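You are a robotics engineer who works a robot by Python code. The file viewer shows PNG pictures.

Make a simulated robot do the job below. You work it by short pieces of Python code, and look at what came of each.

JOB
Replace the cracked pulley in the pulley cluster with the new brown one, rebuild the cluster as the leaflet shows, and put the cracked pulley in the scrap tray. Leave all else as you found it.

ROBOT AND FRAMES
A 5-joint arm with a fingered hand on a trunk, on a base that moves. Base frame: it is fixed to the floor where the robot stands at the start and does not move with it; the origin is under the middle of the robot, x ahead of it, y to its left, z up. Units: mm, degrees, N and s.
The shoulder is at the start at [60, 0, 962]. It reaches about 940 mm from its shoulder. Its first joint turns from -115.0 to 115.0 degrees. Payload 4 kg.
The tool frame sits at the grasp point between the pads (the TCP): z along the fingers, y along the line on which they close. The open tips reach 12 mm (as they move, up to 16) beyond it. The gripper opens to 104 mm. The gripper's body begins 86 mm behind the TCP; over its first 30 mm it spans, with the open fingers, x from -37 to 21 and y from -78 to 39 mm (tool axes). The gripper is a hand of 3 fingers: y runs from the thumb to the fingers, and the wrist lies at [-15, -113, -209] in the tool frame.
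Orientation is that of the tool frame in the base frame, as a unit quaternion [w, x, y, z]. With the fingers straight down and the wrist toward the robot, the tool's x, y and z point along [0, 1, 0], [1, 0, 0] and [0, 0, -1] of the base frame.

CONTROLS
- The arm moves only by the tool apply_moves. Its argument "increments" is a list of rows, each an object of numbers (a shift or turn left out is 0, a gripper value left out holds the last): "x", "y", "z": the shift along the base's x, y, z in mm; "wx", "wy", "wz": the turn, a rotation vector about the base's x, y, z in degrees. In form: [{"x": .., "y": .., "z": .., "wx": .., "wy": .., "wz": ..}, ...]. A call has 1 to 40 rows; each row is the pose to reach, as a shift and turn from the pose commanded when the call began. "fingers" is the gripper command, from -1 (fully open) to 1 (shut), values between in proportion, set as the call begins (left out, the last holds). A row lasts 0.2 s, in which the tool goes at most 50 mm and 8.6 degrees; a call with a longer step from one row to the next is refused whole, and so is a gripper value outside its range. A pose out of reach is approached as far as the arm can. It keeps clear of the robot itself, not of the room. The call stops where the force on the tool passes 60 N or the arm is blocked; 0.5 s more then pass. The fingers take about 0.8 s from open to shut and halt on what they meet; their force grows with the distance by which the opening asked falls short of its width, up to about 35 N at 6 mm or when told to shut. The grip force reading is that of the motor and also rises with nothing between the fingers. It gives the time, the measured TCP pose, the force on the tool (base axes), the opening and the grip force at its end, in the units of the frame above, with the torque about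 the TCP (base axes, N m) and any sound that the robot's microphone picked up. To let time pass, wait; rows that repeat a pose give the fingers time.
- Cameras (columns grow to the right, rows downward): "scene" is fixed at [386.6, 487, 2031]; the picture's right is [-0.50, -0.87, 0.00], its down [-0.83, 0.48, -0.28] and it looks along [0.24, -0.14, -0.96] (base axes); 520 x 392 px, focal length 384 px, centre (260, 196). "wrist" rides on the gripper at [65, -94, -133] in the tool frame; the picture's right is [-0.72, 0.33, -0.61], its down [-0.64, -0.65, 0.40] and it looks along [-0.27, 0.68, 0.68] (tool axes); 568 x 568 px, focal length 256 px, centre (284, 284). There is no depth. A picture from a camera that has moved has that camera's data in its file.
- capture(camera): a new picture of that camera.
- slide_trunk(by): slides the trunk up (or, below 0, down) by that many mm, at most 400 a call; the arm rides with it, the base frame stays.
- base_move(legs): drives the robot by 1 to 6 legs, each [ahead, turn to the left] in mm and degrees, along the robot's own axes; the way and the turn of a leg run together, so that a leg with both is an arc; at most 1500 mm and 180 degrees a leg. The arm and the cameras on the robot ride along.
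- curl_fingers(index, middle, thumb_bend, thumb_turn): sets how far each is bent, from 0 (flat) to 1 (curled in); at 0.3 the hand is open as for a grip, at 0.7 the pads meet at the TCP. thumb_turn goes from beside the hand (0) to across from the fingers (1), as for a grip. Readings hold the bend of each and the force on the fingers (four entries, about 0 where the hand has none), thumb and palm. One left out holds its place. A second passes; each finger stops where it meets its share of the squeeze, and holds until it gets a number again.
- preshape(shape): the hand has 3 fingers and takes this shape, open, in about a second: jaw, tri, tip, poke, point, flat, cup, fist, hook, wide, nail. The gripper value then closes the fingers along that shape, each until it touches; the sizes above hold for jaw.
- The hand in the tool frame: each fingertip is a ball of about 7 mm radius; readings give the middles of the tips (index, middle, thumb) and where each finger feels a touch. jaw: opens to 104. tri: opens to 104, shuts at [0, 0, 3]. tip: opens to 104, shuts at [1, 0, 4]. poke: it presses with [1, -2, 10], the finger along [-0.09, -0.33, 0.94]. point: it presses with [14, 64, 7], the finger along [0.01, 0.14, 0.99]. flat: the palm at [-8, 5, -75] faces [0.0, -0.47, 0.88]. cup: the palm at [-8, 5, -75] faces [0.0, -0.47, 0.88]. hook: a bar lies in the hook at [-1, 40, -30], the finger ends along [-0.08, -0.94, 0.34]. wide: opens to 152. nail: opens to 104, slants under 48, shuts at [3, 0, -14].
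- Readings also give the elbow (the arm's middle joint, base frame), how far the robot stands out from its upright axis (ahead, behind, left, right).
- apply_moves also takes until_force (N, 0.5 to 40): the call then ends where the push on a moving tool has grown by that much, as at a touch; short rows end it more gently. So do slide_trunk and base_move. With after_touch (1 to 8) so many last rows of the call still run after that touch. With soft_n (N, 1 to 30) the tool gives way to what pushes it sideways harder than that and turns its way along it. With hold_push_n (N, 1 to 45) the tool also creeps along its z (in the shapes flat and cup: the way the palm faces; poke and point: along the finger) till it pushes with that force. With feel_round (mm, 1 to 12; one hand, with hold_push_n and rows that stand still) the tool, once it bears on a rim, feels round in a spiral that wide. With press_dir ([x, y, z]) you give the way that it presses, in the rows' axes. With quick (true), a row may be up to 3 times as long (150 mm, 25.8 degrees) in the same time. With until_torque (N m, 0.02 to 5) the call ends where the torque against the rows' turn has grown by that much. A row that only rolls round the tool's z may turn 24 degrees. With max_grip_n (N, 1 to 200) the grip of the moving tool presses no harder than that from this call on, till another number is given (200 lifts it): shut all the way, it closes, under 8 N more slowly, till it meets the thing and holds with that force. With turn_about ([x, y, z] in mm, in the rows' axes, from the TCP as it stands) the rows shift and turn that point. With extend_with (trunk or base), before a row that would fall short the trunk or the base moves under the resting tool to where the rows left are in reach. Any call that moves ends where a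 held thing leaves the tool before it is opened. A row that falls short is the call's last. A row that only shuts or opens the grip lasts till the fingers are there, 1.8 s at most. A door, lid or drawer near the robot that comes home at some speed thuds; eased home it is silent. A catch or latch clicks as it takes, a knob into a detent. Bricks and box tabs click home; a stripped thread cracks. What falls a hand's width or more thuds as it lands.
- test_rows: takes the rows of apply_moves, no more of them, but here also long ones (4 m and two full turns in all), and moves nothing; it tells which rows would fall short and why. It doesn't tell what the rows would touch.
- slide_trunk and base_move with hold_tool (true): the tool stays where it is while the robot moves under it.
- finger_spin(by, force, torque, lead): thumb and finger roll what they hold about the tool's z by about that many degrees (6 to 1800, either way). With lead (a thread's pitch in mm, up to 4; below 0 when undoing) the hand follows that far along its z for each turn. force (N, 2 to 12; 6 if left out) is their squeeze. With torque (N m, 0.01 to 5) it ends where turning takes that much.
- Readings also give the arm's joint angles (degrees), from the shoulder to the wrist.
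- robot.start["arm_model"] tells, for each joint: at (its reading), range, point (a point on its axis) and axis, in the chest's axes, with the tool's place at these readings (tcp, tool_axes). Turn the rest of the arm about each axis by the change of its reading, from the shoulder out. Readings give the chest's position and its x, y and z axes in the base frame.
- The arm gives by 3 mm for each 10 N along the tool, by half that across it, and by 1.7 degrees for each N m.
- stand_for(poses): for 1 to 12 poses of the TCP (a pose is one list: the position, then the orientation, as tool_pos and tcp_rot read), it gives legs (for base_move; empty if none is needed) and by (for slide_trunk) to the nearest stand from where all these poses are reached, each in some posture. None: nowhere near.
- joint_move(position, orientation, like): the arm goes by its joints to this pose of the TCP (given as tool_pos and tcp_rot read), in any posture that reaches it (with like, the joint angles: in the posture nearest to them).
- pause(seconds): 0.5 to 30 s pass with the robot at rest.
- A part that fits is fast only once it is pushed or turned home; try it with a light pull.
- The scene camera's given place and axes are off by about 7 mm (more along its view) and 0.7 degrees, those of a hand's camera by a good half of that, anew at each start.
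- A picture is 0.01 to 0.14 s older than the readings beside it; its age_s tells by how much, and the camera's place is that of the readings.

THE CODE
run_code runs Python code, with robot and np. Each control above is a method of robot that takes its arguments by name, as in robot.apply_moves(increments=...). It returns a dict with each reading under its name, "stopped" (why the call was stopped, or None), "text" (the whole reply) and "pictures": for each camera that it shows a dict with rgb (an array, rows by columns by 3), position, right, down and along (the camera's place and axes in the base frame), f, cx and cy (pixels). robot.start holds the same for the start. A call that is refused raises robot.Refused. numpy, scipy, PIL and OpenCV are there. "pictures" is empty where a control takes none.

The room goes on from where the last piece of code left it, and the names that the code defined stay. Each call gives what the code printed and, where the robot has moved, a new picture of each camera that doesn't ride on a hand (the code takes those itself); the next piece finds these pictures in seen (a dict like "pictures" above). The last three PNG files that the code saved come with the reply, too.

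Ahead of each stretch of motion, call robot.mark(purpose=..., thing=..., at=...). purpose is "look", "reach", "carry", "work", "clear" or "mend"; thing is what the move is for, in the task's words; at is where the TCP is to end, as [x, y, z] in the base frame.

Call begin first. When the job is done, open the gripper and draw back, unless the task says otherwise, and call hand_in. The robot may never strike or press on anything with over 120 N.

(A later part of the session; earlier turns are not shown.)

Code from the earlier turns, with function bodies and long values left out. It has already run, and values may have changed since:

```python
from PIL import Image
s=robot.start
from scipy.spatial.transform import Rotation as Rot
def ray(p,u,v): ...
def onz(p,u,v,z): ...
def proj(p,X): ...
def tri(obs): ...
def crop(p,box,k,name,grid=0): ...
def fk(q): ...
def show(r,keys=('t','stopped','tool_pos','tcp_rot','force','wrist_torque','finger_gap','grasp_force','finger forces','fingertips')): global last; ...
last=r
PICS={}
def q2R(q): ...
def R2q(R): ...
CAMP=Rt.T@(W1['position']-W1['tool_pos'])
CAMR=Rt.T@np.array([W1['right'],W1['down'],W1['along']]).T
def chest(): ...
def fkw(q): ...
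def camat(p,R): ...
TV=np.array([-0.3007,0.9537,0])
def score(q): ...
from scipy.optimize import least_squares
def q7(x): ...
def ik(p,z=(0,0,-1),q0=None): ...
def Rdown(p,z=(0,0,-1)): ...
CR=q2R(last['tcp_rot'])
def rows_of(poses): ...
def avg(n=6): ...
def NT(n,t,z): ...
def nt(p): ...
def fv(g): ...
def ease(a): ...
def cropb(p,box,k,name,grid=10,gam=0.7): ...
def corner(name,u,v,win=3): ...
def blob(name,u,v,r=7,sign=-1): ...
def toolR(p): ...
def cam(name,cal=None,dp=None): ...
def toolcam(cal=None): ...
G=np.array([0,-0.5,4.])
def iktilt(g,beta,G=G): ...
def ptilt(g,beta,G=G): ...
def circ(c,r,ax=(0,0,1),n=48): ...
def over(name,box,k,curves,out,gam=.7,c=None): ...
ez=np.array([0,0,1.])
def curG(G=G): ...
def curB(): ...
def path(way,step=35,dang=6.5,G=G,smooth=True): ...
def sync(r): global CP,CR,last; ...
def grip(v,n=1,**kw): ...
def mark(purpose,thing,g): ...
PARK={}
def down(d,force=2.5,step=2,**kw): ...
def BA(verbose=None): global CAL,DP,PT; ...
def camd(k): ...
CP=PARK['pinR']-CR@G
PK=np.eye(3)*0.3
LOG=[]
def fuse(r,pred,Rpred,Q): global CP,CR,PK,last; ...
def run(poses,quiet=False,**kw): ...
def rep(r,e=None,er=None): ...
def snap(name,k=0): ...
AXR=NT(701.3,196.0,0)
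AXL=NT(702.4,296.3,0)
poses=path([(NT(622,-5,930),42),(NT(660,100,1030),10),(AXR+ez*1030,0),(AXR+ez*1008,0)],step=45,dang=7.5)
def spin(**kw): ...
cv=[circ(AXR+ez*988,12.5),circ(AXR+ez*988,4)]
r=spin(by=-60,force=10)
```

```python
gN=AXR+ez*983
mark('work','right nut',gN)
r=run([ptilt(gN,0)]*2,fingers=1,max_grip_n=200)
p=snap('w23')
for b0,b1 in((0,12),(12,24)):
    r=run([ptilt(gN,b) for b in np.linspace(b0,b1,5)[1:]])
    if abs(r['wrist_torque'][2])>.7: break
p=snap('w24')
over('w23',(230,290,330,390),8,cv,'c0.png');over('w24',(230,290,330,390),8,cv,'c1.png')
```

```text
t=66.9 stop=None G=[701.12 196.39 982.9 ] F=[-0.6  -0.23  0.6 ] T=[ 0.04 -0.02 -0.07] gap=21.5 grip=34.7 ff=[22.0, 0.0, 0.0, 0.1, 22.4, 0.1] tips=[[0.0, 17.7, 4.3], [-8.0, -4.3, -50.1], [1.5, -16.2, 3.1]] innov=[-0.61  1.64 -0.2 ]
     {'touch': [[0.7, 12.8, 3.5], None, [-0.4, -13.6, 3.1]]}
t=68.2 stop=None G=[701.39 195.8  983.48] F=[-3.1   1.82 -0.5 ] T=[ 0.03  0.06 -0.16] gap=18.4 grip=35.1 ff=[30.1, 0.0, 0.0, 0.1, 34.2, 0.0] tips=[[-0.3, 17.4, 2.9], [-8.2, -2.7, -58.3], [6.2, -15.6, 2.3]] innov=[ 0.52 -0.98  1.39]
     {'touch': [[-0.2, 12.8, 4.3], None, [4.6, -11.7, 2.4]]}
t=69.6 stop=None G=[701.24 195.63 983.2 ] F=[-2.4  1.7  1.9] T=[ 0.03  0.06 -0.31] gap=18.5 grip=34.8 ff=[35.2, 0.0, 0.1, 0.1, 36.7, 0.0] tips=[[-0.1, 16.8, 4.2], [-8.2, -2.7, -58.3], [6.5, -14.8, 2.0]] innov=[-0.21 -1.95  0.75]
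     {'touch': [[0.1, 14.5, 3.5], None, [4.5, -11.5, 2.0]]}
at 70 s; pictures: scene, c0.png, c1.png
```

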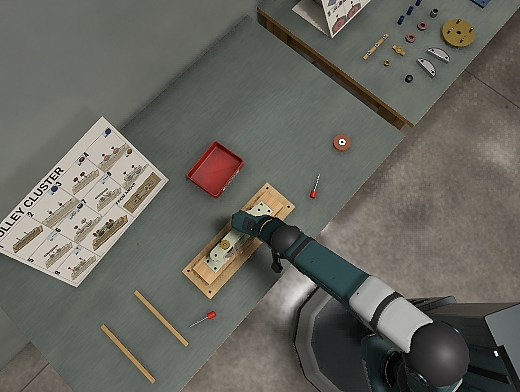

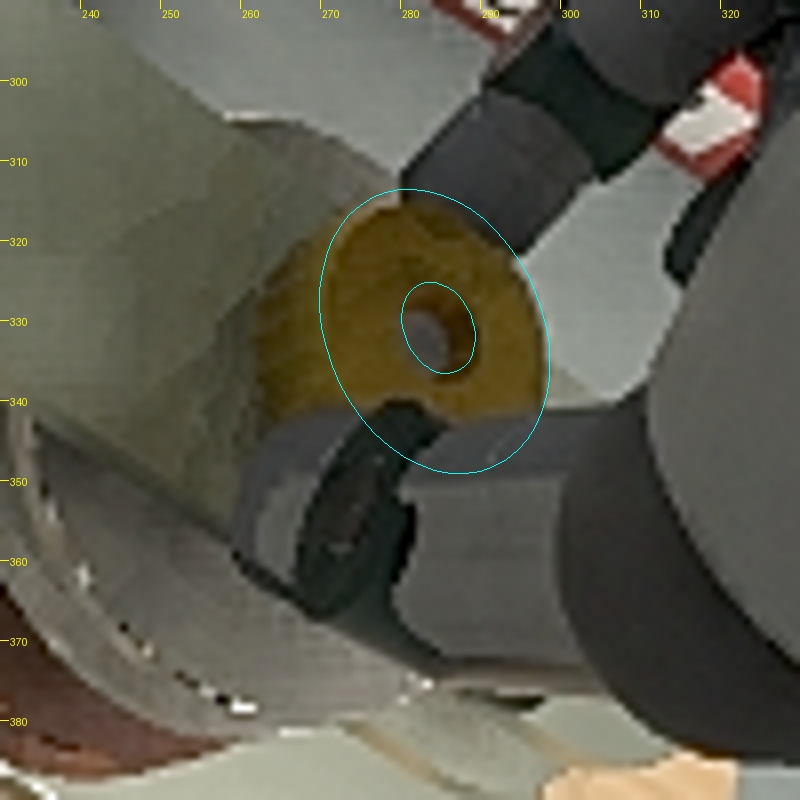

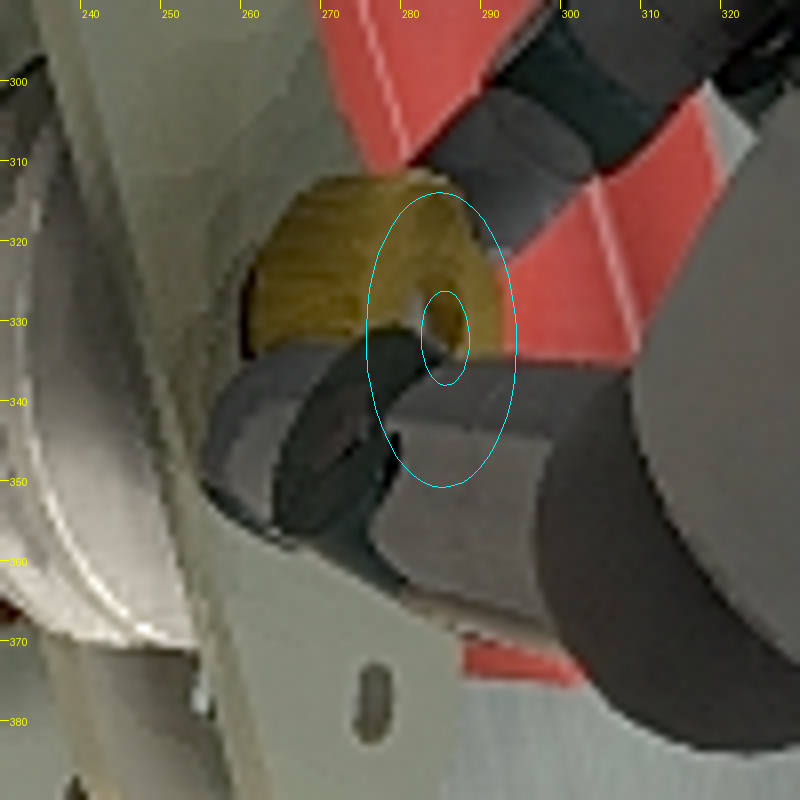

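```python
for b0,b1 in((24,33),(33,42)):
    r=run([ptilt(gN,b) for b in np.linspace(b0,b1,4)[1:]])
    p=snap('w25_%d'%b1)
    if abs(r['wrist_torque'][2])>.7: break
over('w25_33',(230,290,330,390),8,cv,'c0.png');over('w25_%d'%b1,(230,290,330,390),8,cv,'c1.png')
```

```text
t=70.6 stop=None G=[701.42 196.3  982.78] F=[-1.34  2.41  0.3 ] T=[ 0.2  -0.21 -0.06] gap=19.1 grip=35.0 ff=[33.6, 0.0, 0.0, 0.1, 33.4, 0.0] tips=[[1.4, 16.5, 2.5], [-8.2, -2.7, -58.3], [-3.6, -17.1, 1.1]] innov=[ 0.78  1.71 -0.95]
     {'touch': [[1.6, 12.8, 3.1], None, [-4.4, -13.0, 2.5]]}
t=71.5 stop=stopped in row 3: the held thing left the tool; the commanded pose is  G=[708.87 206.98 982.24] F=[ 9.04 16.02 -3.6 ] T=[0.03 0.   0.02] gap=10.8 grip=34.9 ff=[27.0, 0.0, 0.0, 0.0, 0.0, 0.1] tips=[[2.5, 2.8, -0.5], [-7.3, -1.4, -57.9], [-5.0, 10.6, -7.2]] innov=[ 7.94 10.78 -0.47]
     {'touch': [[0.2, 1.9, 0.5], None, None]}
at 72 s; pictures: scene, c0.png, c1.png
```

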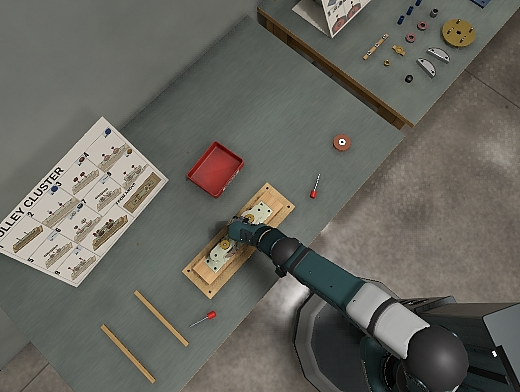

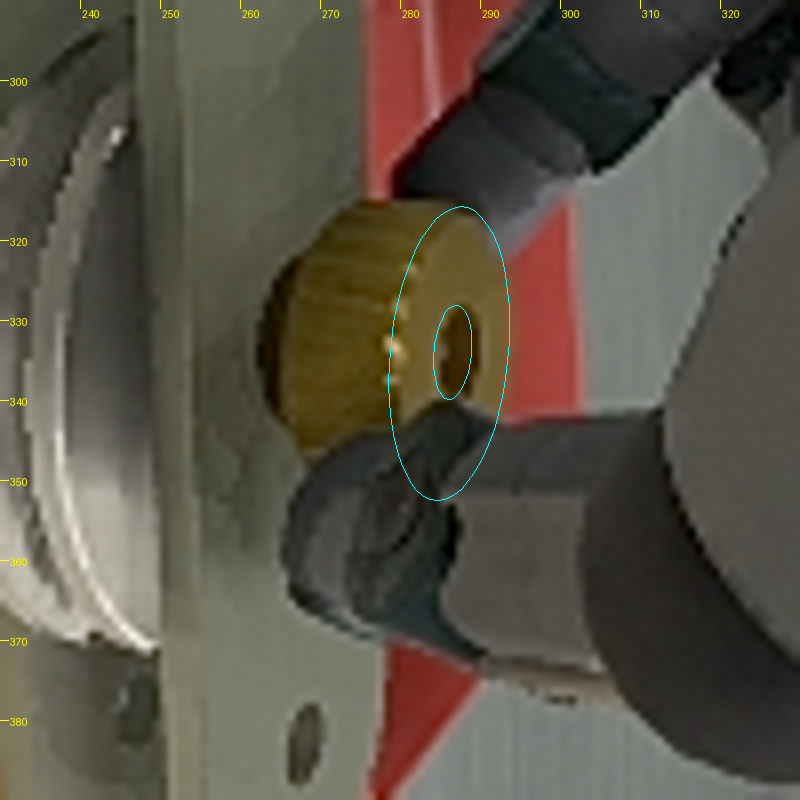

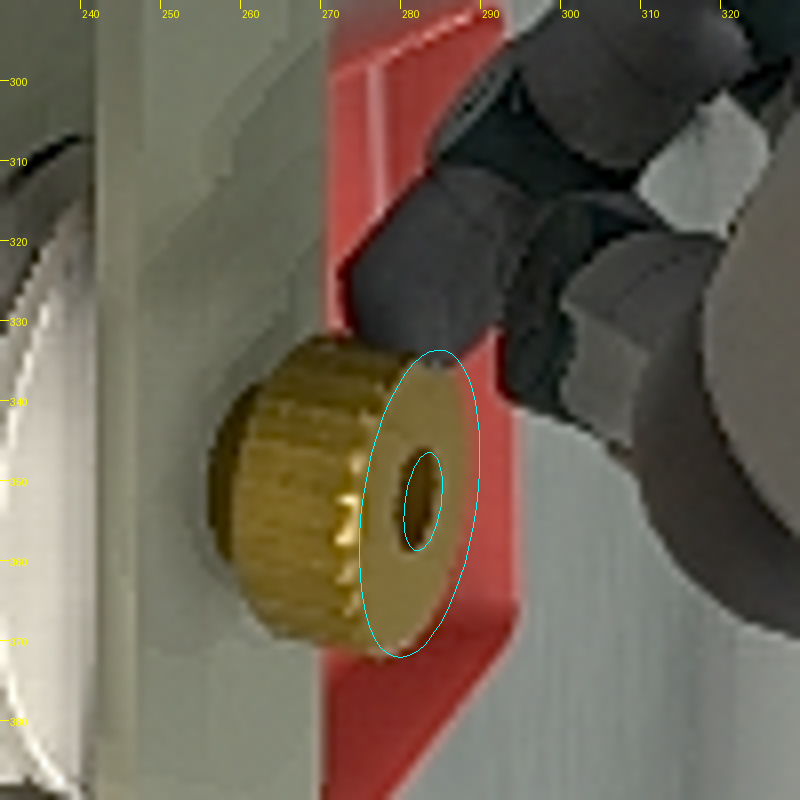

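```python
print(last['stopped'])
mark('mend','right nut',gN)
r=run([(CP+ez*2,CR)]*3,fingers=fv(46))
p=snap('w26')
over('w26',(220,280,340,400),7,cv,'c0.png')
```

```text
stopped in row 3: the held thing left the tool; the commanded pose is now the measured one
t=72.7 stop=None G=[710.27 206.18 987.58] F=[16.79  9.7   7.7 ] T=[-0.09 -0.05  0.13] gap=44.6 grip=0.0 ff=[0.0, 0.0, 0.1, 0.0, 22.3, 0.1] tips=[[0.5, 29.7, 4.3], [-9.4, -4.1, -47.0], [-2.6, -16.9, 0.1]] innov=[ 2.75 -1.6   6.6 ]
     {'mean force': [6.75, 8.88, 5.5], 'touch': [None, None, [1.2, -17.7, 7.5]]}
at 73 s; pictures: scene, c0.png
```

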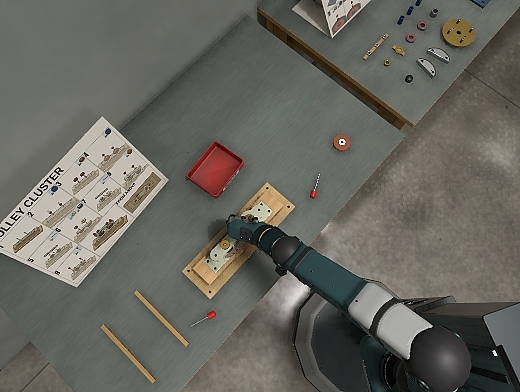

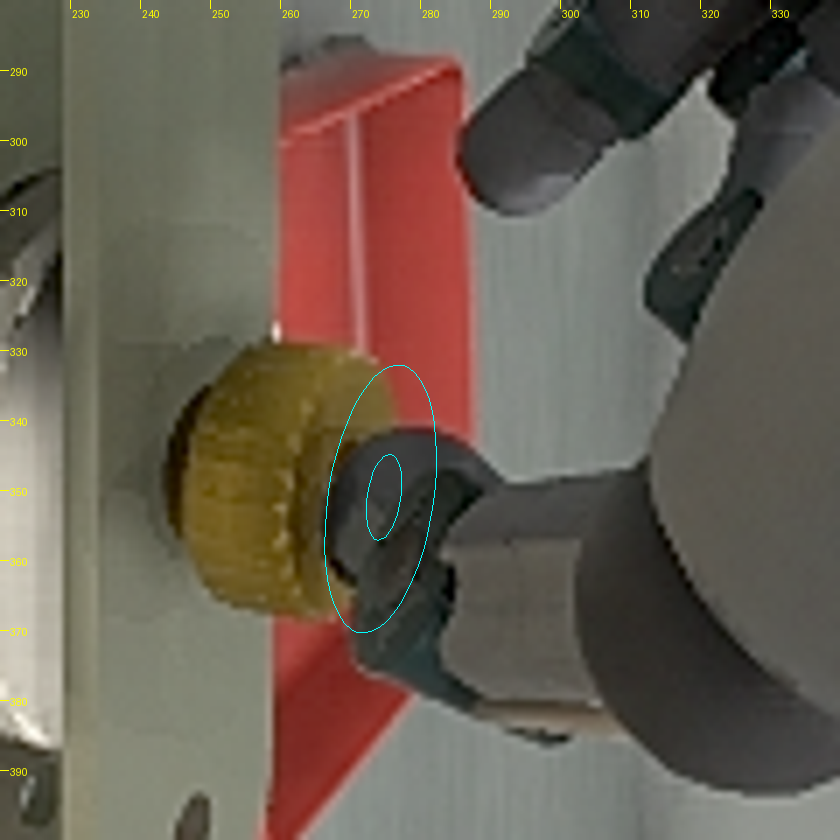

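```python
PK=np.eye(3)*25
g=curG()
r=run(path([(g+ez*18,40),(AXR+ez*1006,20),(AXR+ez*1002,0)],step=30),fingers=fv(42))
p=snap('w27')
over('w27',(220,280,340,400),7,cv,'c0.png')
```

```text
t=76.2 stop=None G=[ 696.43  192.83 1001.9 ] F=[-0.62 -0.96 -0.2 ] T=[-0.01  0.    0.01] gap=39.0 grip=0.2 ff=[0.1, 0.0, 0.1, 0.1, 0.0, 0.0] tips=[[0.0, 28.8, 3.4], [-9.0, -3.9, -48.3], [-0.1, -28.5, 4.1]] innov=[-4.99 -3.27 -0.1 ]
at 76 s; pictures: scene, c0.png
```

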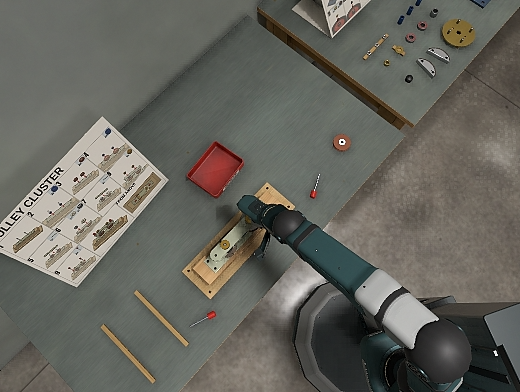

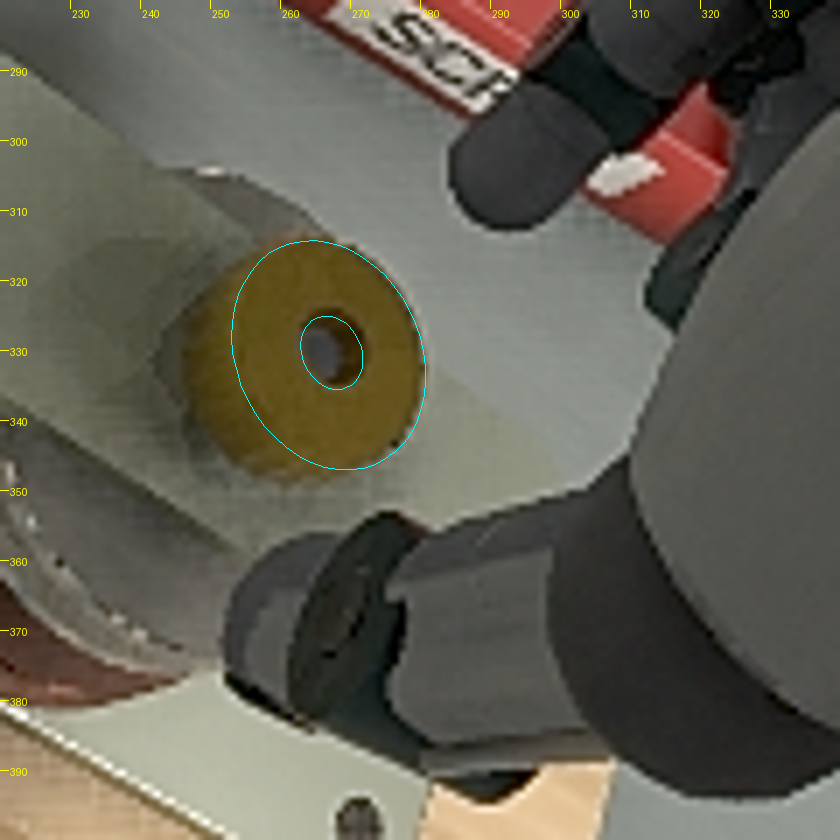

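```python
mark('reach','right nut',AXR+ez*982.5)
r=run(path([(AXR+ez*996,0),(AXR+ez*982.5,0)],step=15),fingers=fv(36),max_grip_n=20)
p=snap('w28')
mark('work','right nut',AXR+ez*984)
r=spin(by=-360,lead=-1.25,force=6)
p=snap('w29')
over('w28',(230,290,330,390),8,cv,'c0.png');over('w29',(230,290,330,390),8,cv,'c1.png')
```

```text
t=77.2 stop=None G=[702.01 196.02 981.65] F=[ 0.33 -0.63 -0.3 ] T=[-0.01  0.    0.  ] gap=33.4 grip=0.1 ff=[0.0, 0.0, 0.0, 0.0, 0.0, 0.0] tips=[[-0.1, 25.3, 3.9], [-9.7, -4.1, -46.5], [0.8, -24.3, 3.0]] innov=[ 1.5   0.03 -1.7 ]
t=80.4 stop=the wrist has no room to roll G=[702.24 196.24 981.1 ] F=[ 0.04 -0.22  0.  ] T=[ 0.02 -0.02  0.  ] gap=20.9 grip=6.0 ff=[5.7, 0.1, 0.0, 0.0, 5.8, 0.0] tips=[[0.6, 16.9, 4.2], [-8.0, -2.9, -57.7], [0.5, -19.1, 2.9]] innov=[ 0.62  0.58 -0.55]
     {'mean force': [0.27, -0.96, -0.17], 'touch': [[-0.3, 12.2, 3.7], None, [0.1, -12.5, 2.9]], 'fingers rolled': 0.0, 'strokes': 0}
at 80 s; pictures: scene, c0.png, c1.png
```

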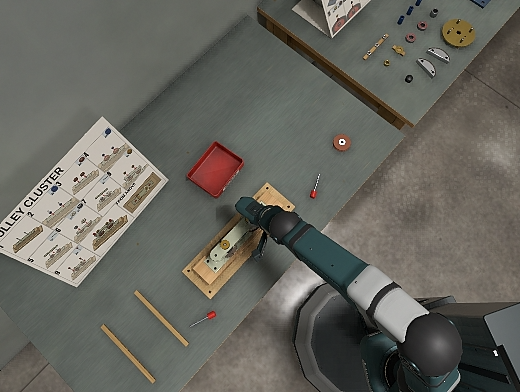

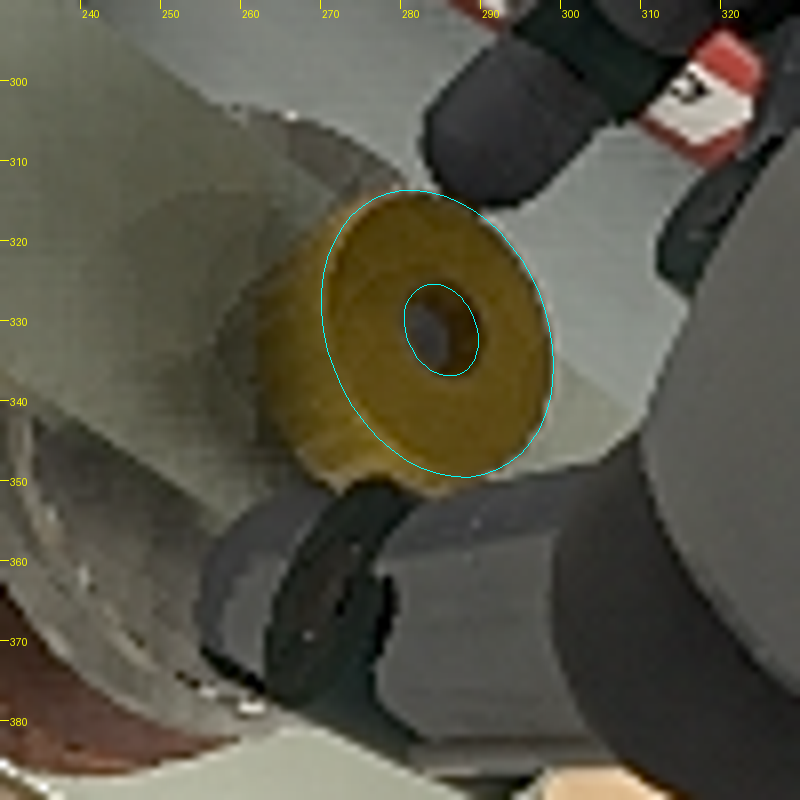

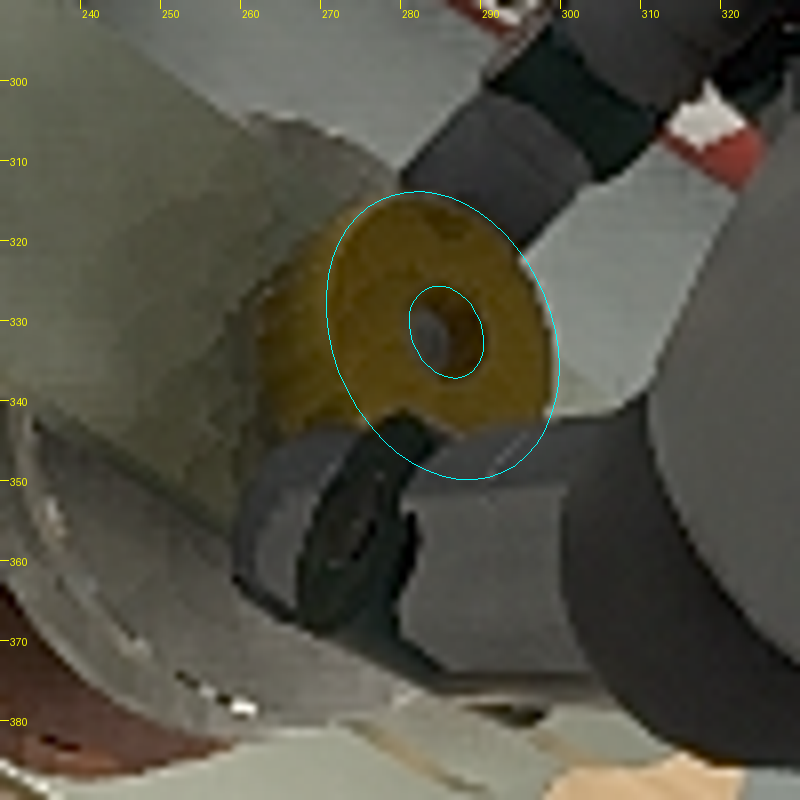

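```python
r=spin(by=-360,force=6)
p=snap('w30')
over('w30',(230,290,330,390),8,cv,'c0.png')
```

```text
t=104.8 stop=None G=[702.31 196.31 981.3 ] F=[ 0.15  0.48 -0.2 ] T=[-0.02 -0.04  0.  ] gap=30.1 grip=0.1 ff=[0.0, 0.1, 0.0, 0.0, 0.0, 0.0] tips=[[1.4, 21.8, 4.4], [-8.5, -3.3, -49.9], [-2.3, -22.6, 2.6]] innov=[0.22 0.2  0.2 ]
     {'fingers rolled': -359.0, 'strokes': 12}
at 105 s; pictures: scene, c0.png
```

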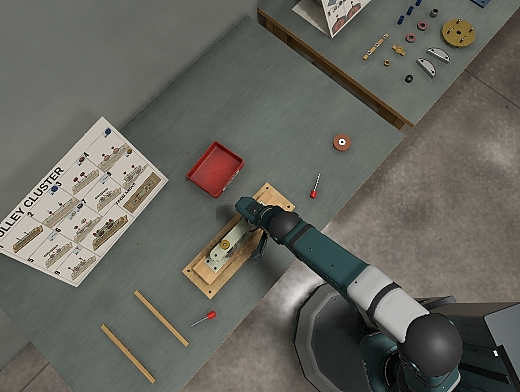

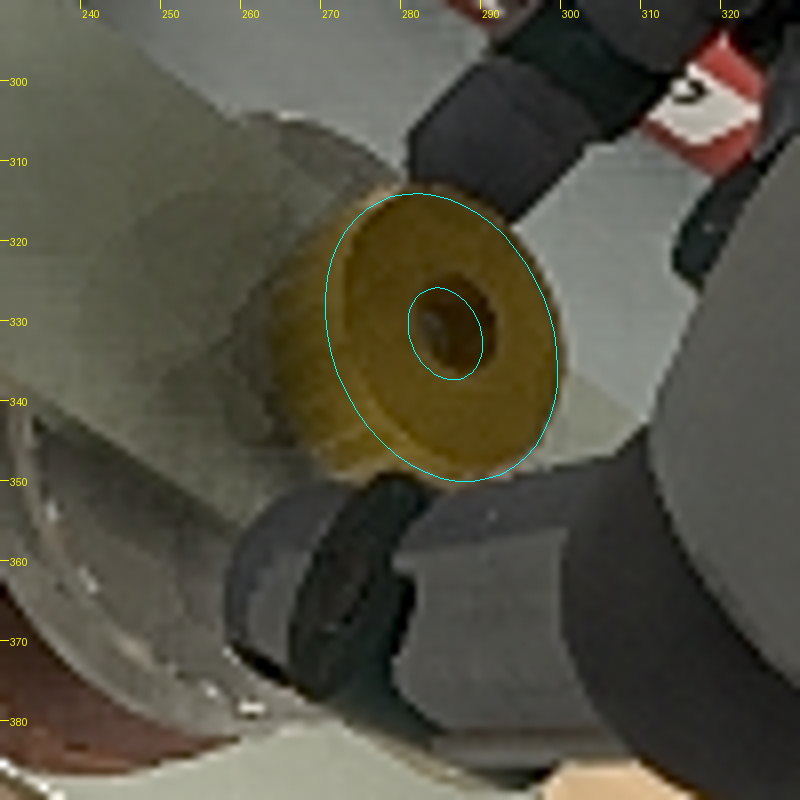

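```python
from scipy.ndimage import map_coordinates,gaussian_filter
def feat(name,kind):
    a=PICS[name]['rgb'].astype(float)+8;S=a.sum(2)
    if kind=='yellow': f=(a[...,0]+a[...,1]-2*a[...,2])/S
    elif kind=='red': f=(2*a[...,0]-a[...,1]-a[...,2])/S
    elif kind=='blue': f=(2*a[...,2]-a[...,1]-a[...,0])/S
    elif kind=='bright': f=np.log(S)
    elif kind=='dark': f=-np.log(S)
    return gaussian_filter(f,.5)
def edges(name,c,pts,ctr,kind,rng=3.5,thr=.0):
    """find the outward-falling edge near each model point; returns pixel points, normals, strength"""
    F=feat(name,kind);uv=np.array([proj(c,X) for X in pts]);c0=proj(c,ctr)
    tg=np.gradient(uv,axis=0);nr=np.c_[tg[:,1],-tg[:,0]];nr/=np.linalg.norm(nr,axis=1)[:,None]
    nr*=np.sign(((uv-c0)*nr).sum(1))[:,None]
    ss=np.arange(-rng,rng+.01,.1);out=[];st=[]
    for u,n_ in zip(uv,nr):
        sm=lambda o:map_coordinates(F,[u[1]+n_[1]*(ss+o)-.5,u[0]+n_[0]*(ss+o)-.5],order=1)
        g=sm(-.8)-sm(.8);i=np.argmax(g);wg=np.clip(g-.7*g[i],0,None)*(abs(ss-ss[i])<1.2)
        out.append(u+n_*((wg*ss).sum()/max(wg.sum(),1e-9)));st.append(g[i])
    return np.array(out),nr,np.array(st)
def nutz(name,ax,z0,c=None):
    c=cam(name) if c is None else c;z=z0
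    for it in range(3):
        pts=np.array(circ(ax+ez*z,12.6,n=72));uv=np.array([proj(c,X) for X in pts]);c0=proj(c,ax+ez*z);d=proj(c,ax+ez*(z+1))-c0;d/=np.linalg.norm(d)
        e,nr,st=edges(name,c,pts,ax+ez*z,'yellow');ok=(nr@d>.75)&(st>.15)
        z=least_squares(lambda x:((np.array([proj(c,X+ez*(x[0]-z)) for X in pts[ok]])-e[ok])*nr[ok]).sum(1),[z],loss='soft_l1',f_scale=.3).x[0]
    return round(z,2)
print([nutz(k,AXR,988) for k in('w19','w20','w22','w27','w28','w29','w30')])
r=run([ptilt(AXR+ez*985,0)])
p=snap('w31');print(nutz('w31',AXR,990))
r=spin(by=-400,force=6)
p=snap('w32');print(nutz('w32',AXR,992))
over('w32',(230,290,330,390),8,cv,'c0.png')
```

```text
[np.float64(987.07), np.float64(985.97), np.float64(986.45), np.float64(987.71), np.float64(987.55), np.float64(987.05), np.float64(988.79)]
t=105.5 stop=None G=[701.06 195.92 985.51] F=[-0.29  0.41  0.3 ] T=[-0.01 -0.05  0.03] gap=31.6 grip=0.2 ff=[0.0, 0.1, 0.0, 0.0, 0.1, 0.1] tips=[[0.4, 22.5, 4.1], [-9.7, -4.3, -47.0], [0.3, -23.2, 2.3]] innov=[-0.8  -0.29  1.  ]
989.55
t=132.2 stop=None G=[700.84 195.85 986.1 ] F=[-0.51  0.05  0.  ] T=[ 0.    0.01 -0.02] gap=29.1 grip=0.1 ff=[0.1, 0.1, 0.0, 0.0, 0.1, 0.0] tips=[[-0.8, 22.8, 4.0], [-7.9, -3.0, -50.1], [0.5, -22.2, 3.0]] innov=[-0.81 -0.25  0.59]
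     {'mean force': [0.37, -0.03, 0.03], 'fingers rolled': -399.0, 'strokes': 12}
992.08
at 132 s; pictures: scene, c0.png
```

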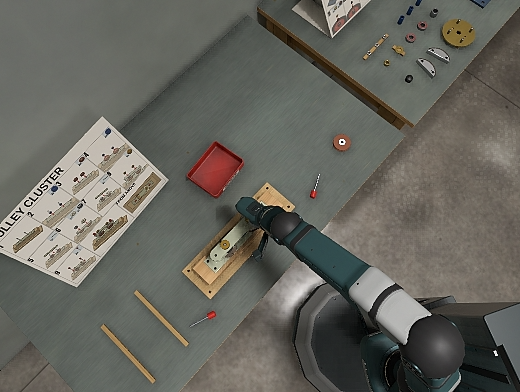

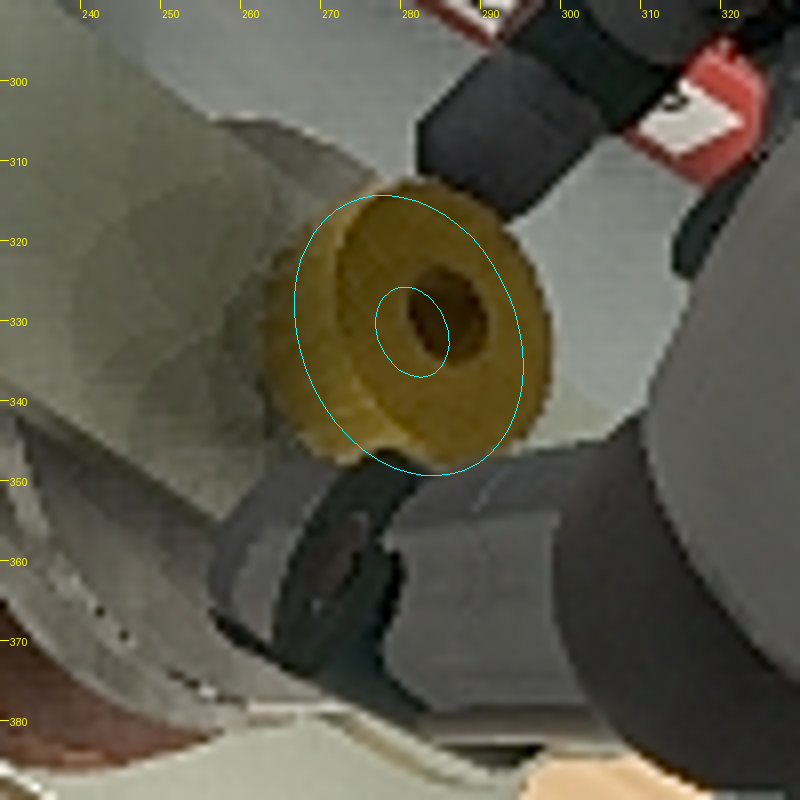

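```python
def spin(**kw):
    r=robot.finger_spin(**kw)
    e=fuse(r,CP.copy(),CR.copy(),np.eye(3)*.03);rep(r,e);return r
CP[2]-=0.6;PK=np.eye(3)*.3
r=run([ptilt(AXR+ez*987.5,0)],quiet=True)
p=snap('w33');print(nutz('w33',AXR,992))
r=spin(by=-420,force=6)
p=snap('w34');print(nutz('w34',AXR,994))
over('w34',(230,290,330,390),8,cv,'c0.png')
def pull(d=5,f=3,gripn=9):
    grip(1,max_grip_n=gripn,quiet=True)
    P=CP.copy();R=CR.copy()
    return run([(P+ez*d*(i+1)/5,R) for i in range(5)],until_force=f)
r=pull()
p=snap('w35');print(nutz('w35',AXR,995))
over('w35',(230,290,330,390),8,cv,'c1.png')
```

```text
990.71
t=159.4 stop=None G=[701.01 196.86 988.51] F=[ 1.3 -0.2  0.4] T=[-0.02 -0.02  0.01] gap=31.8 grip=0.1 ff=[0.0, 0.0, 0.0, 0.0, 0.0, 0.0] tips=[[0.7, 22.2, 3.6], [-8.6, -3.3, -49.4], [-0.5, -22.8, 2.3]] innov=[-0.45  1.03  1.44]
     {'mean force': [1.33, 1.03, -0.24], 'fingers rolled': -421.0, 'strokes': 12}
991.44
t=161.6 stop=None G=[700.99 196.79 993.45] F=[ 0.11 -0.98 -1.1 ] T=[-0.01 -0.01 -0.03] gap=18.6 grip=8.8 ff=[8.9, 0.0, 0.0, 0.0, 9.0, 0.0] tips=[[1.0, 17.2, 4.0], [-8.5, -2.6, -59.0], [0.6, -17.7, 3.0]] innov=[-0.01 -1.4  -1.3 ]
     {'touch': [[1.0, 12.0, 3.7], None, [0.2, -12.2, 3.5]]}
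996.06
at 162 s; pictures: scene, c0.png, c1.png
```

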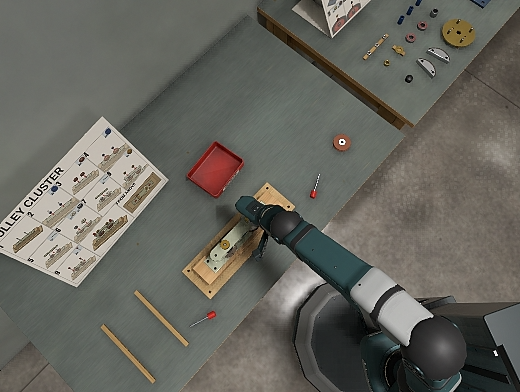

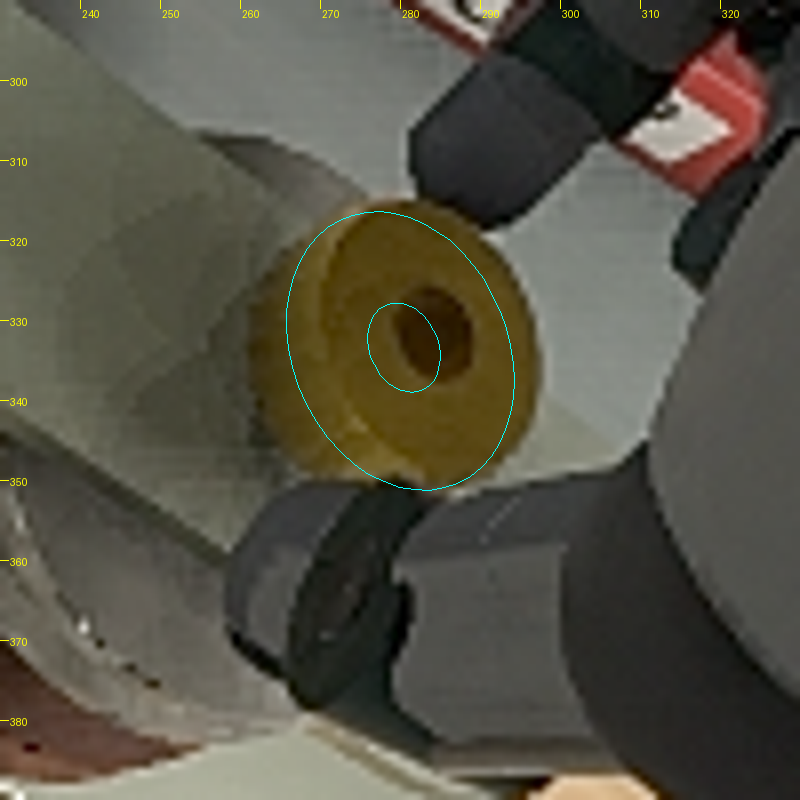

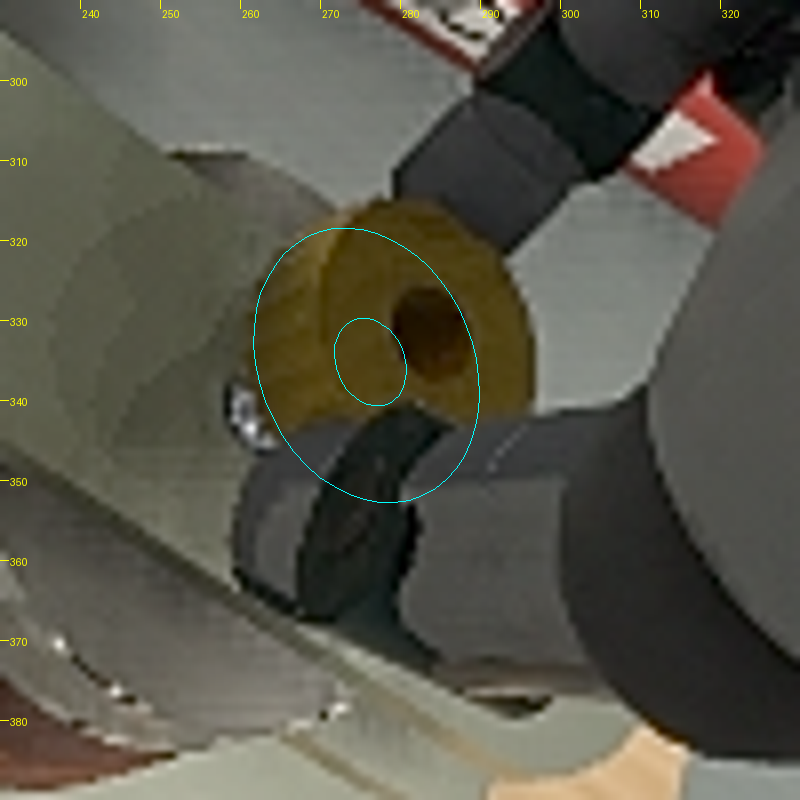

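```python
REL={}
def park(name,thing,n,t,zexp,lift,opening,via=None,force=2.5):
    g=curG();tgt=NT(n,t,zexp)
    mark('carry',thing,tgt)
    way=[(np.r_[g[:2],lift],0)]+(via or [(NT(n+15,t,max(lift-35,950)),0)])+[(NT(n,t,zexp+40),0),(NT(n,t,zexp+6),0)]
    run(path(way,step=42))
    snap(name+'_air')
    r=down(14,force,step=2)
    if not r['stopped']: print('NO TOUCH');return False
    snap(name+'_set')
    PARK[name]=curG()
    mark('clear',thing,curG())
    grip(fv(opening));snap(name+'_open')
    PARK[name]=curG()
    return True
park('nutR','right nut',588,190,874,1030,38)
cropb(PICS['nutR_set'],(230,290,330,390),8,'c0.png');cropb(PICS['nutR_open'],(230,290,330,390),8,'c1.png')
```

```text
t=163.9 stop=None G=[588.66 190.32 879.84] F=[-0.64  0.31 -0.1 ] T=[-0.01 -0.02 -0.02] gap=18.6 grip=9.4 ff=[8.8, 0.0, 0.0, 0.0, 8.7, 0.0] tips=[[1.0, 17.2, 4.0], [-9.3, -1.8, -58.7], [0.6, -17.7, 3.0]] innov=[ 3.04  1.44 -0.7 ]
     {'touch': [[1.1, 12.2, 4.5], None, [0.3, -13.1, 2.6]]}
t=165.6 stop=stopped in row 6: the force on the tool changed by as much as was aske G=[588.68 189.92 872.1 ] F=[ 0.14 -0.57  0.  ] T=[ 0.   -0.02  0.  ] gap=19.8 grip=8.8 ff=[9.0, 0.0, 0.0, 0.1, 9.0, 0.1] tips=[[-0.5, 17.3, 4.4], [-9.3, -1.8, -58.7], [0.7, -18.2, 2.5]] innov=[ 0.13 -1.96  6.26]
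     {'touch': [[0.6, 12.2, 3.5], None, [1.4, -13.4, 3.7]]}
t=167.0 stop=None G=[588.71 189.65 872.05] F=[ 0.42 -0.34  0.  ] T=[-0.01 -0.05 -0.01] gap=36.4 grip=0.1 ff=[0.0, 0.0, 0.1, 0.0, 0.1, 0.1] tips=[[0.4, 25.9, 4.8], [-8.6, -4.6, -48.0], [0.1, -26.9, 2.9]] innov=[ 0.14 -1.47 -0.1 ]
     {'mean force': [0.02, 0.01, 0.04]}
at 167 s; pictures: scene, c0.png, c1.png
```

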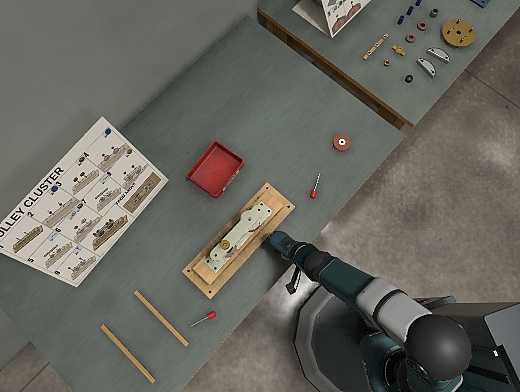

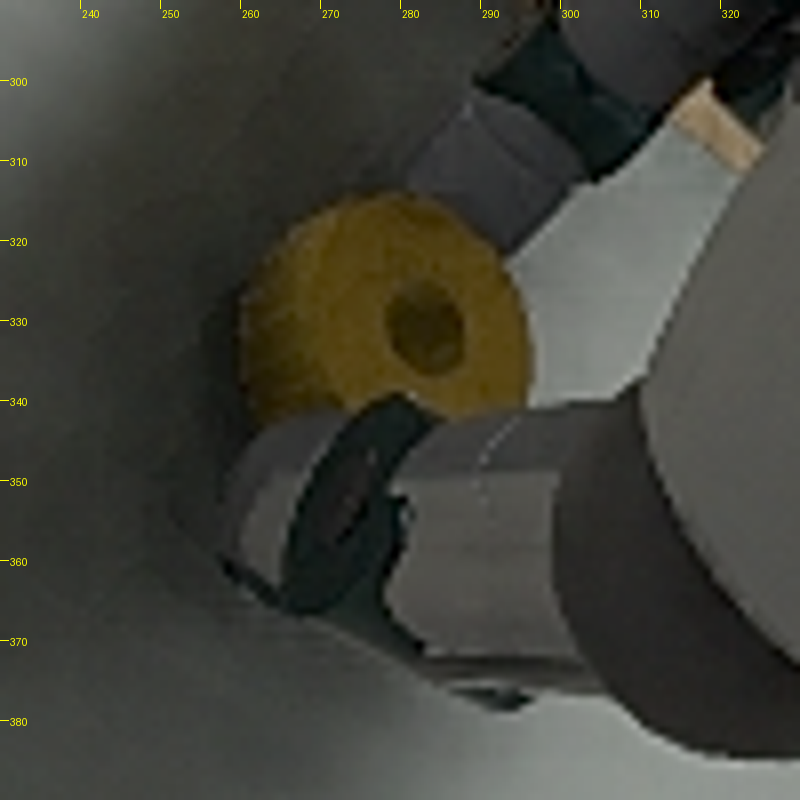

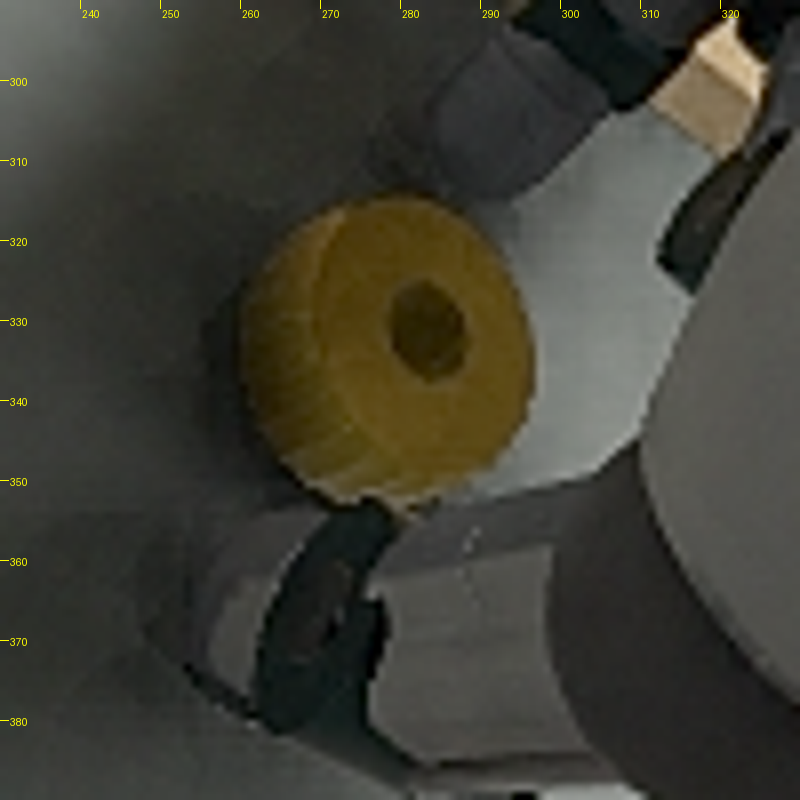

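```python
gN=AXL+ez*982
mark('reach','left nut',gN)
r=run(path([(NT(590,195,940),0),(NT(640,260,1025),-8),(AXL+ez*1020,-15),(gN,-15)],step=42))
p=snap('w36')
cvL=[circ(AXL+ez*988,12.5),circ(AXL+ez*988,4)]
over('w36',(230,290,330,390),8,cvL,'c0.png');print(nutz('w36',AXL,988))
```

```text
t=169.8 stop=None G=[702.23 296.29 981.82] F=[ 0.52 -0.69 -0.4 ] T=[-0.01 -0.02  0.01] gap=36.4 grip=0.0 ff=[0.0, 0.0, 0.1, 0.0, 0.0, 0.1] tips=[[0.4, 25.9, 4.8], [-8.6, -4.6, -48.0], [0.1, -26.9, 2.9]] innov=[-0.56 -0.02 -0.46]
986.36
at 170 s; pictures: scene, c0.png
```

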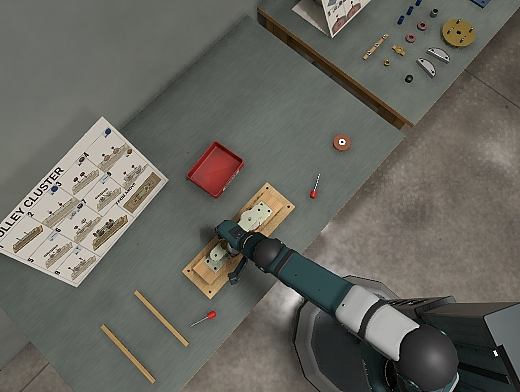

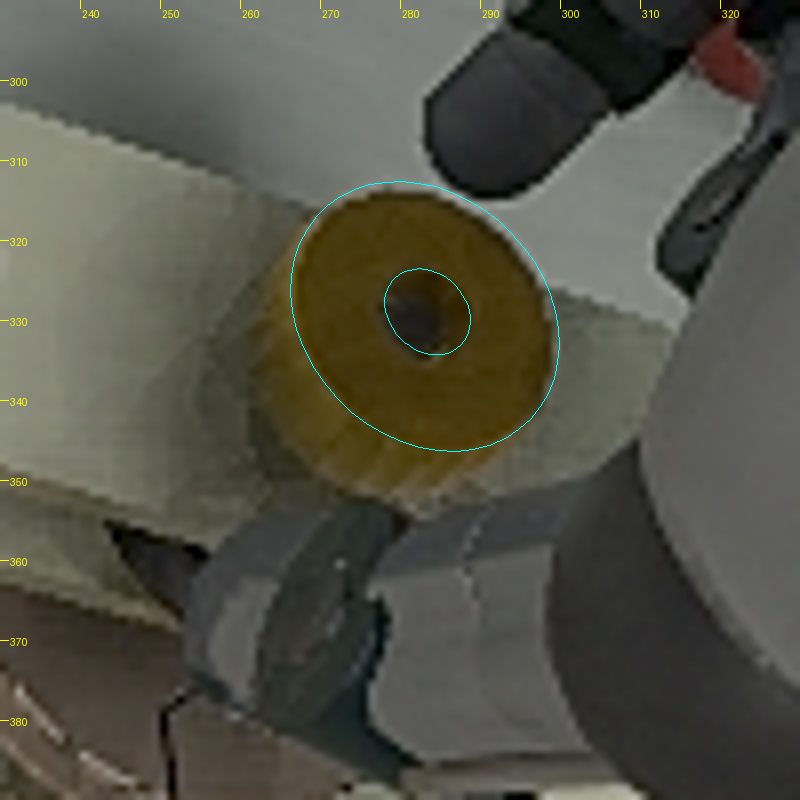

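```python
gN=AXL+ez*981.3
mark('work','left nut',gN)
r=run([ptilt(gN,-15)]*4,fingers=1,max_grip_n=30)
r=run([ptilt(gN,b) for b in np.linspace(-15,4,6)[1:]]);b=4;tmax=abs(r['wrist_torque'][2])
while b<20 and not r['stopped']:
    b+=3;r=run([ptilt(gN,b)]);tq=abs(r['wrist_torque'][2])
    if tq<.6*tmax or tq>.6: break
    tmax=max(tmax,tq)
print(b,tmax)
p=snap('w37');over('w37',(230,290,330,390),8,cvL,'c0.png')
```

```text
t=171.1 stop=None G=[702.14 296.26 981.05] F=[ 3.37  0.72 -0.6 ] T=[-0.02 -0.08  0.  ] gap=17.4 grip=30.4 ff=[29.1, 0.0, 0.0, 0.0, 26.9, 0.0] tips=[[1.0, 15.9, 3.8], [-8.4, -3.3, -49.6], [1.3, -16.9, 2.1]] innov=[-1.13 -0.15 -0.86]
     {'mean force': [1.34, 0.25, 0.21], 'touch': [[0.8, 13.2, 4.6], None, [1.1, -11.5, 1.5]]}
t=172.6 stop=None G=[702.37 295.65 981.08] F=[ 3.39 -4.53 -0.9 ] T=[-0.01 -0.08 -0.26] gap=14.8 grip=29.9 ff=[34.6, 0.0, 0.0, 0.1, 29.3, 0.0] tips=[[0.1, 15.7, 4.2], [-8.7, -1.5, -58.7], [8.0, -16.8, 1.2]] innov=[-0.11 -3.4  -0.89]
     {'touch': [[0.9, 13.0, 3.3], None, [6.9, -11.7, 1.9]]}
t=173.2 stop=None G=[702.42 295.56 981.14] F=[  4.69 -10.08  -2.4 ] T=[ 0.03 -0.14 -0.33] gap=14.7 grip=29.4 ff=[34.8, 0.0, 0.0, 0.0, 27.8, 0.0] tips=[[0.1, 15.7, 4.2], [-8.7, -1.5, -58.7], [3.5, -16.7, 2.3]] innov=[ 0.24 -4.14 -0.77]
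     {'touch': [[1.4, 14.3, 4.2], None, [3.6, -11.8, 2.3]]}
t=173.8 stop=None G=[702.59 295.65 981.27] F=[ 3.23 -7.73 -1.7 ] T=[ 0.02 -0.16 -0.17] gap=14.7 grip=30.0 ff=[30.1, 0.1, 0.0, 0.0, 26.2, 0.0] tips=[[-0.5, 14.3, 4.6], [-8.7, -1.5, -58.7], [-2.2, -17.2, 2.1]] innov=[ 1.26 -3.8  -0.14]
     {'touch': [[1.0, 11.3, 4.0], None, [-1.8, -12.1, 1.5]]}
10 0.33
at 174 s; pictures: scene, c0.png
```

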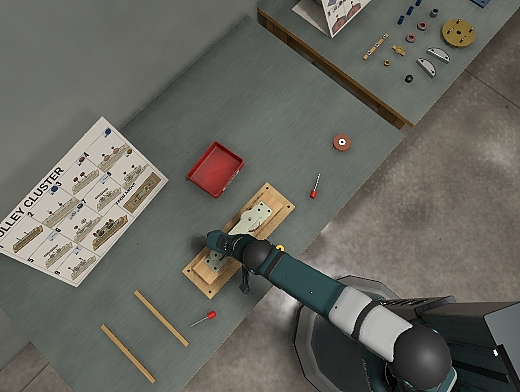

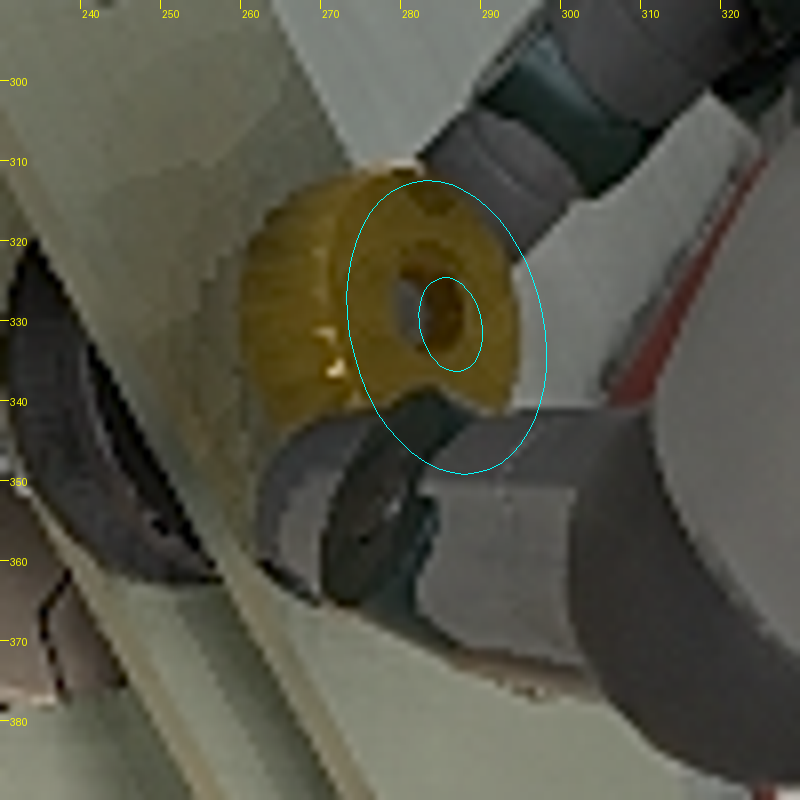

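```python
CP=ptilt(gN,10)[0]+TV*(-0.2);PK=np.eye(3)*.5
r=run([ptilt(gN,10)]*2+[ptilt(gN+ez*.5,5),ptilt(AXL+ez*983,0)],fingers=fv(34),max_grip_n=20)
p=snap('w38');print(nutz('w38',AXL,988))
r=spin(by=-440,force=7)
p=snap('w39');print(nutz('w39',AXL,990))
over('w39',(230,290,330,390),8,cvL,'c0.png')
```

```text
Traceback (most recent call last):
  File "code43", line 3, in <module>
    r=run([ptilt(gN,10)]*2+[ptilt(gN+ez*.5,5),ptilt(AXL+ez*983,0)],fingers=fv(34),max_grip_n=20)
  File "code29", line 15, in run
    r=robot.apply_moves(increments=rows_of(poses),**kw)
Refused: row 4 steps farther than a row can; nothing moved
at 174 s; pictures: scene
```

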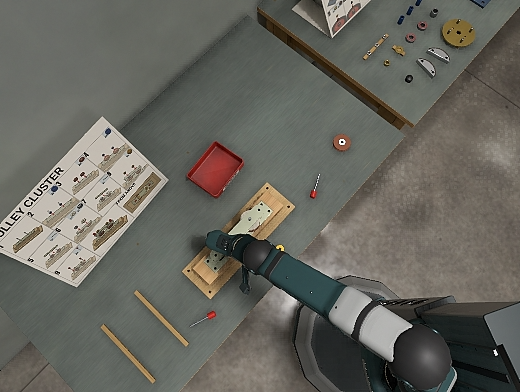

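```python
r=run([ptilt(gN,10)]*2+[ptilt(gN+ez*.5,7),ptilt(gN+ez*1,3),ptilt(AXL+ez*983,0)],fingers=fv(34),max_grip_n=20)
p=snap('w38');print(nutz('w38',AXL,988))
r=spin(by=-440,force=7)
p=snap('w39');print(nutz('w39',AXL,990))
over('w39',(230,290,330,390),8,cvL,'c0.png')
```

```text
t=176.1 stop=None G=[702.13 296.24 982.69] F=[-0.16  0.16 -0.4 ] T=[-0.01  0.    0.02] gap=35.4 grip=0.1 ff=[0.0, 0.0, 0.0, 0.1, 0.0, 0.0] tips=[[-0.5, 24.3, 4.1], [-9.5, -4.4, -47.3], [0.4, -26.6, 2.8]] innov=[-0.6  -0.12 -0.8 ]
987.55
t=202.8 stop=None G=[702.04 296.36 982.66] F=[ 0.19 -0.06  0.5 ] T=[0.   0.   0.01] gap=33.1 grip=0.1 ff=[0.0, 0.1, 0.0, 0.0, 0.0, 0.0] tips=[[5.2, 21.4, 4.1], [-7.6, -4.0, -50.1], [-5.1, -22.6, 1.6]] innov=[-0.31  0.44 -0.08]
     {'mean force': [0.99, 0.67, -0.03], 'fingers rolled': -430.0, 'strokes': 12}
989.16
at 203 s; pictures: scene, c0.png
```

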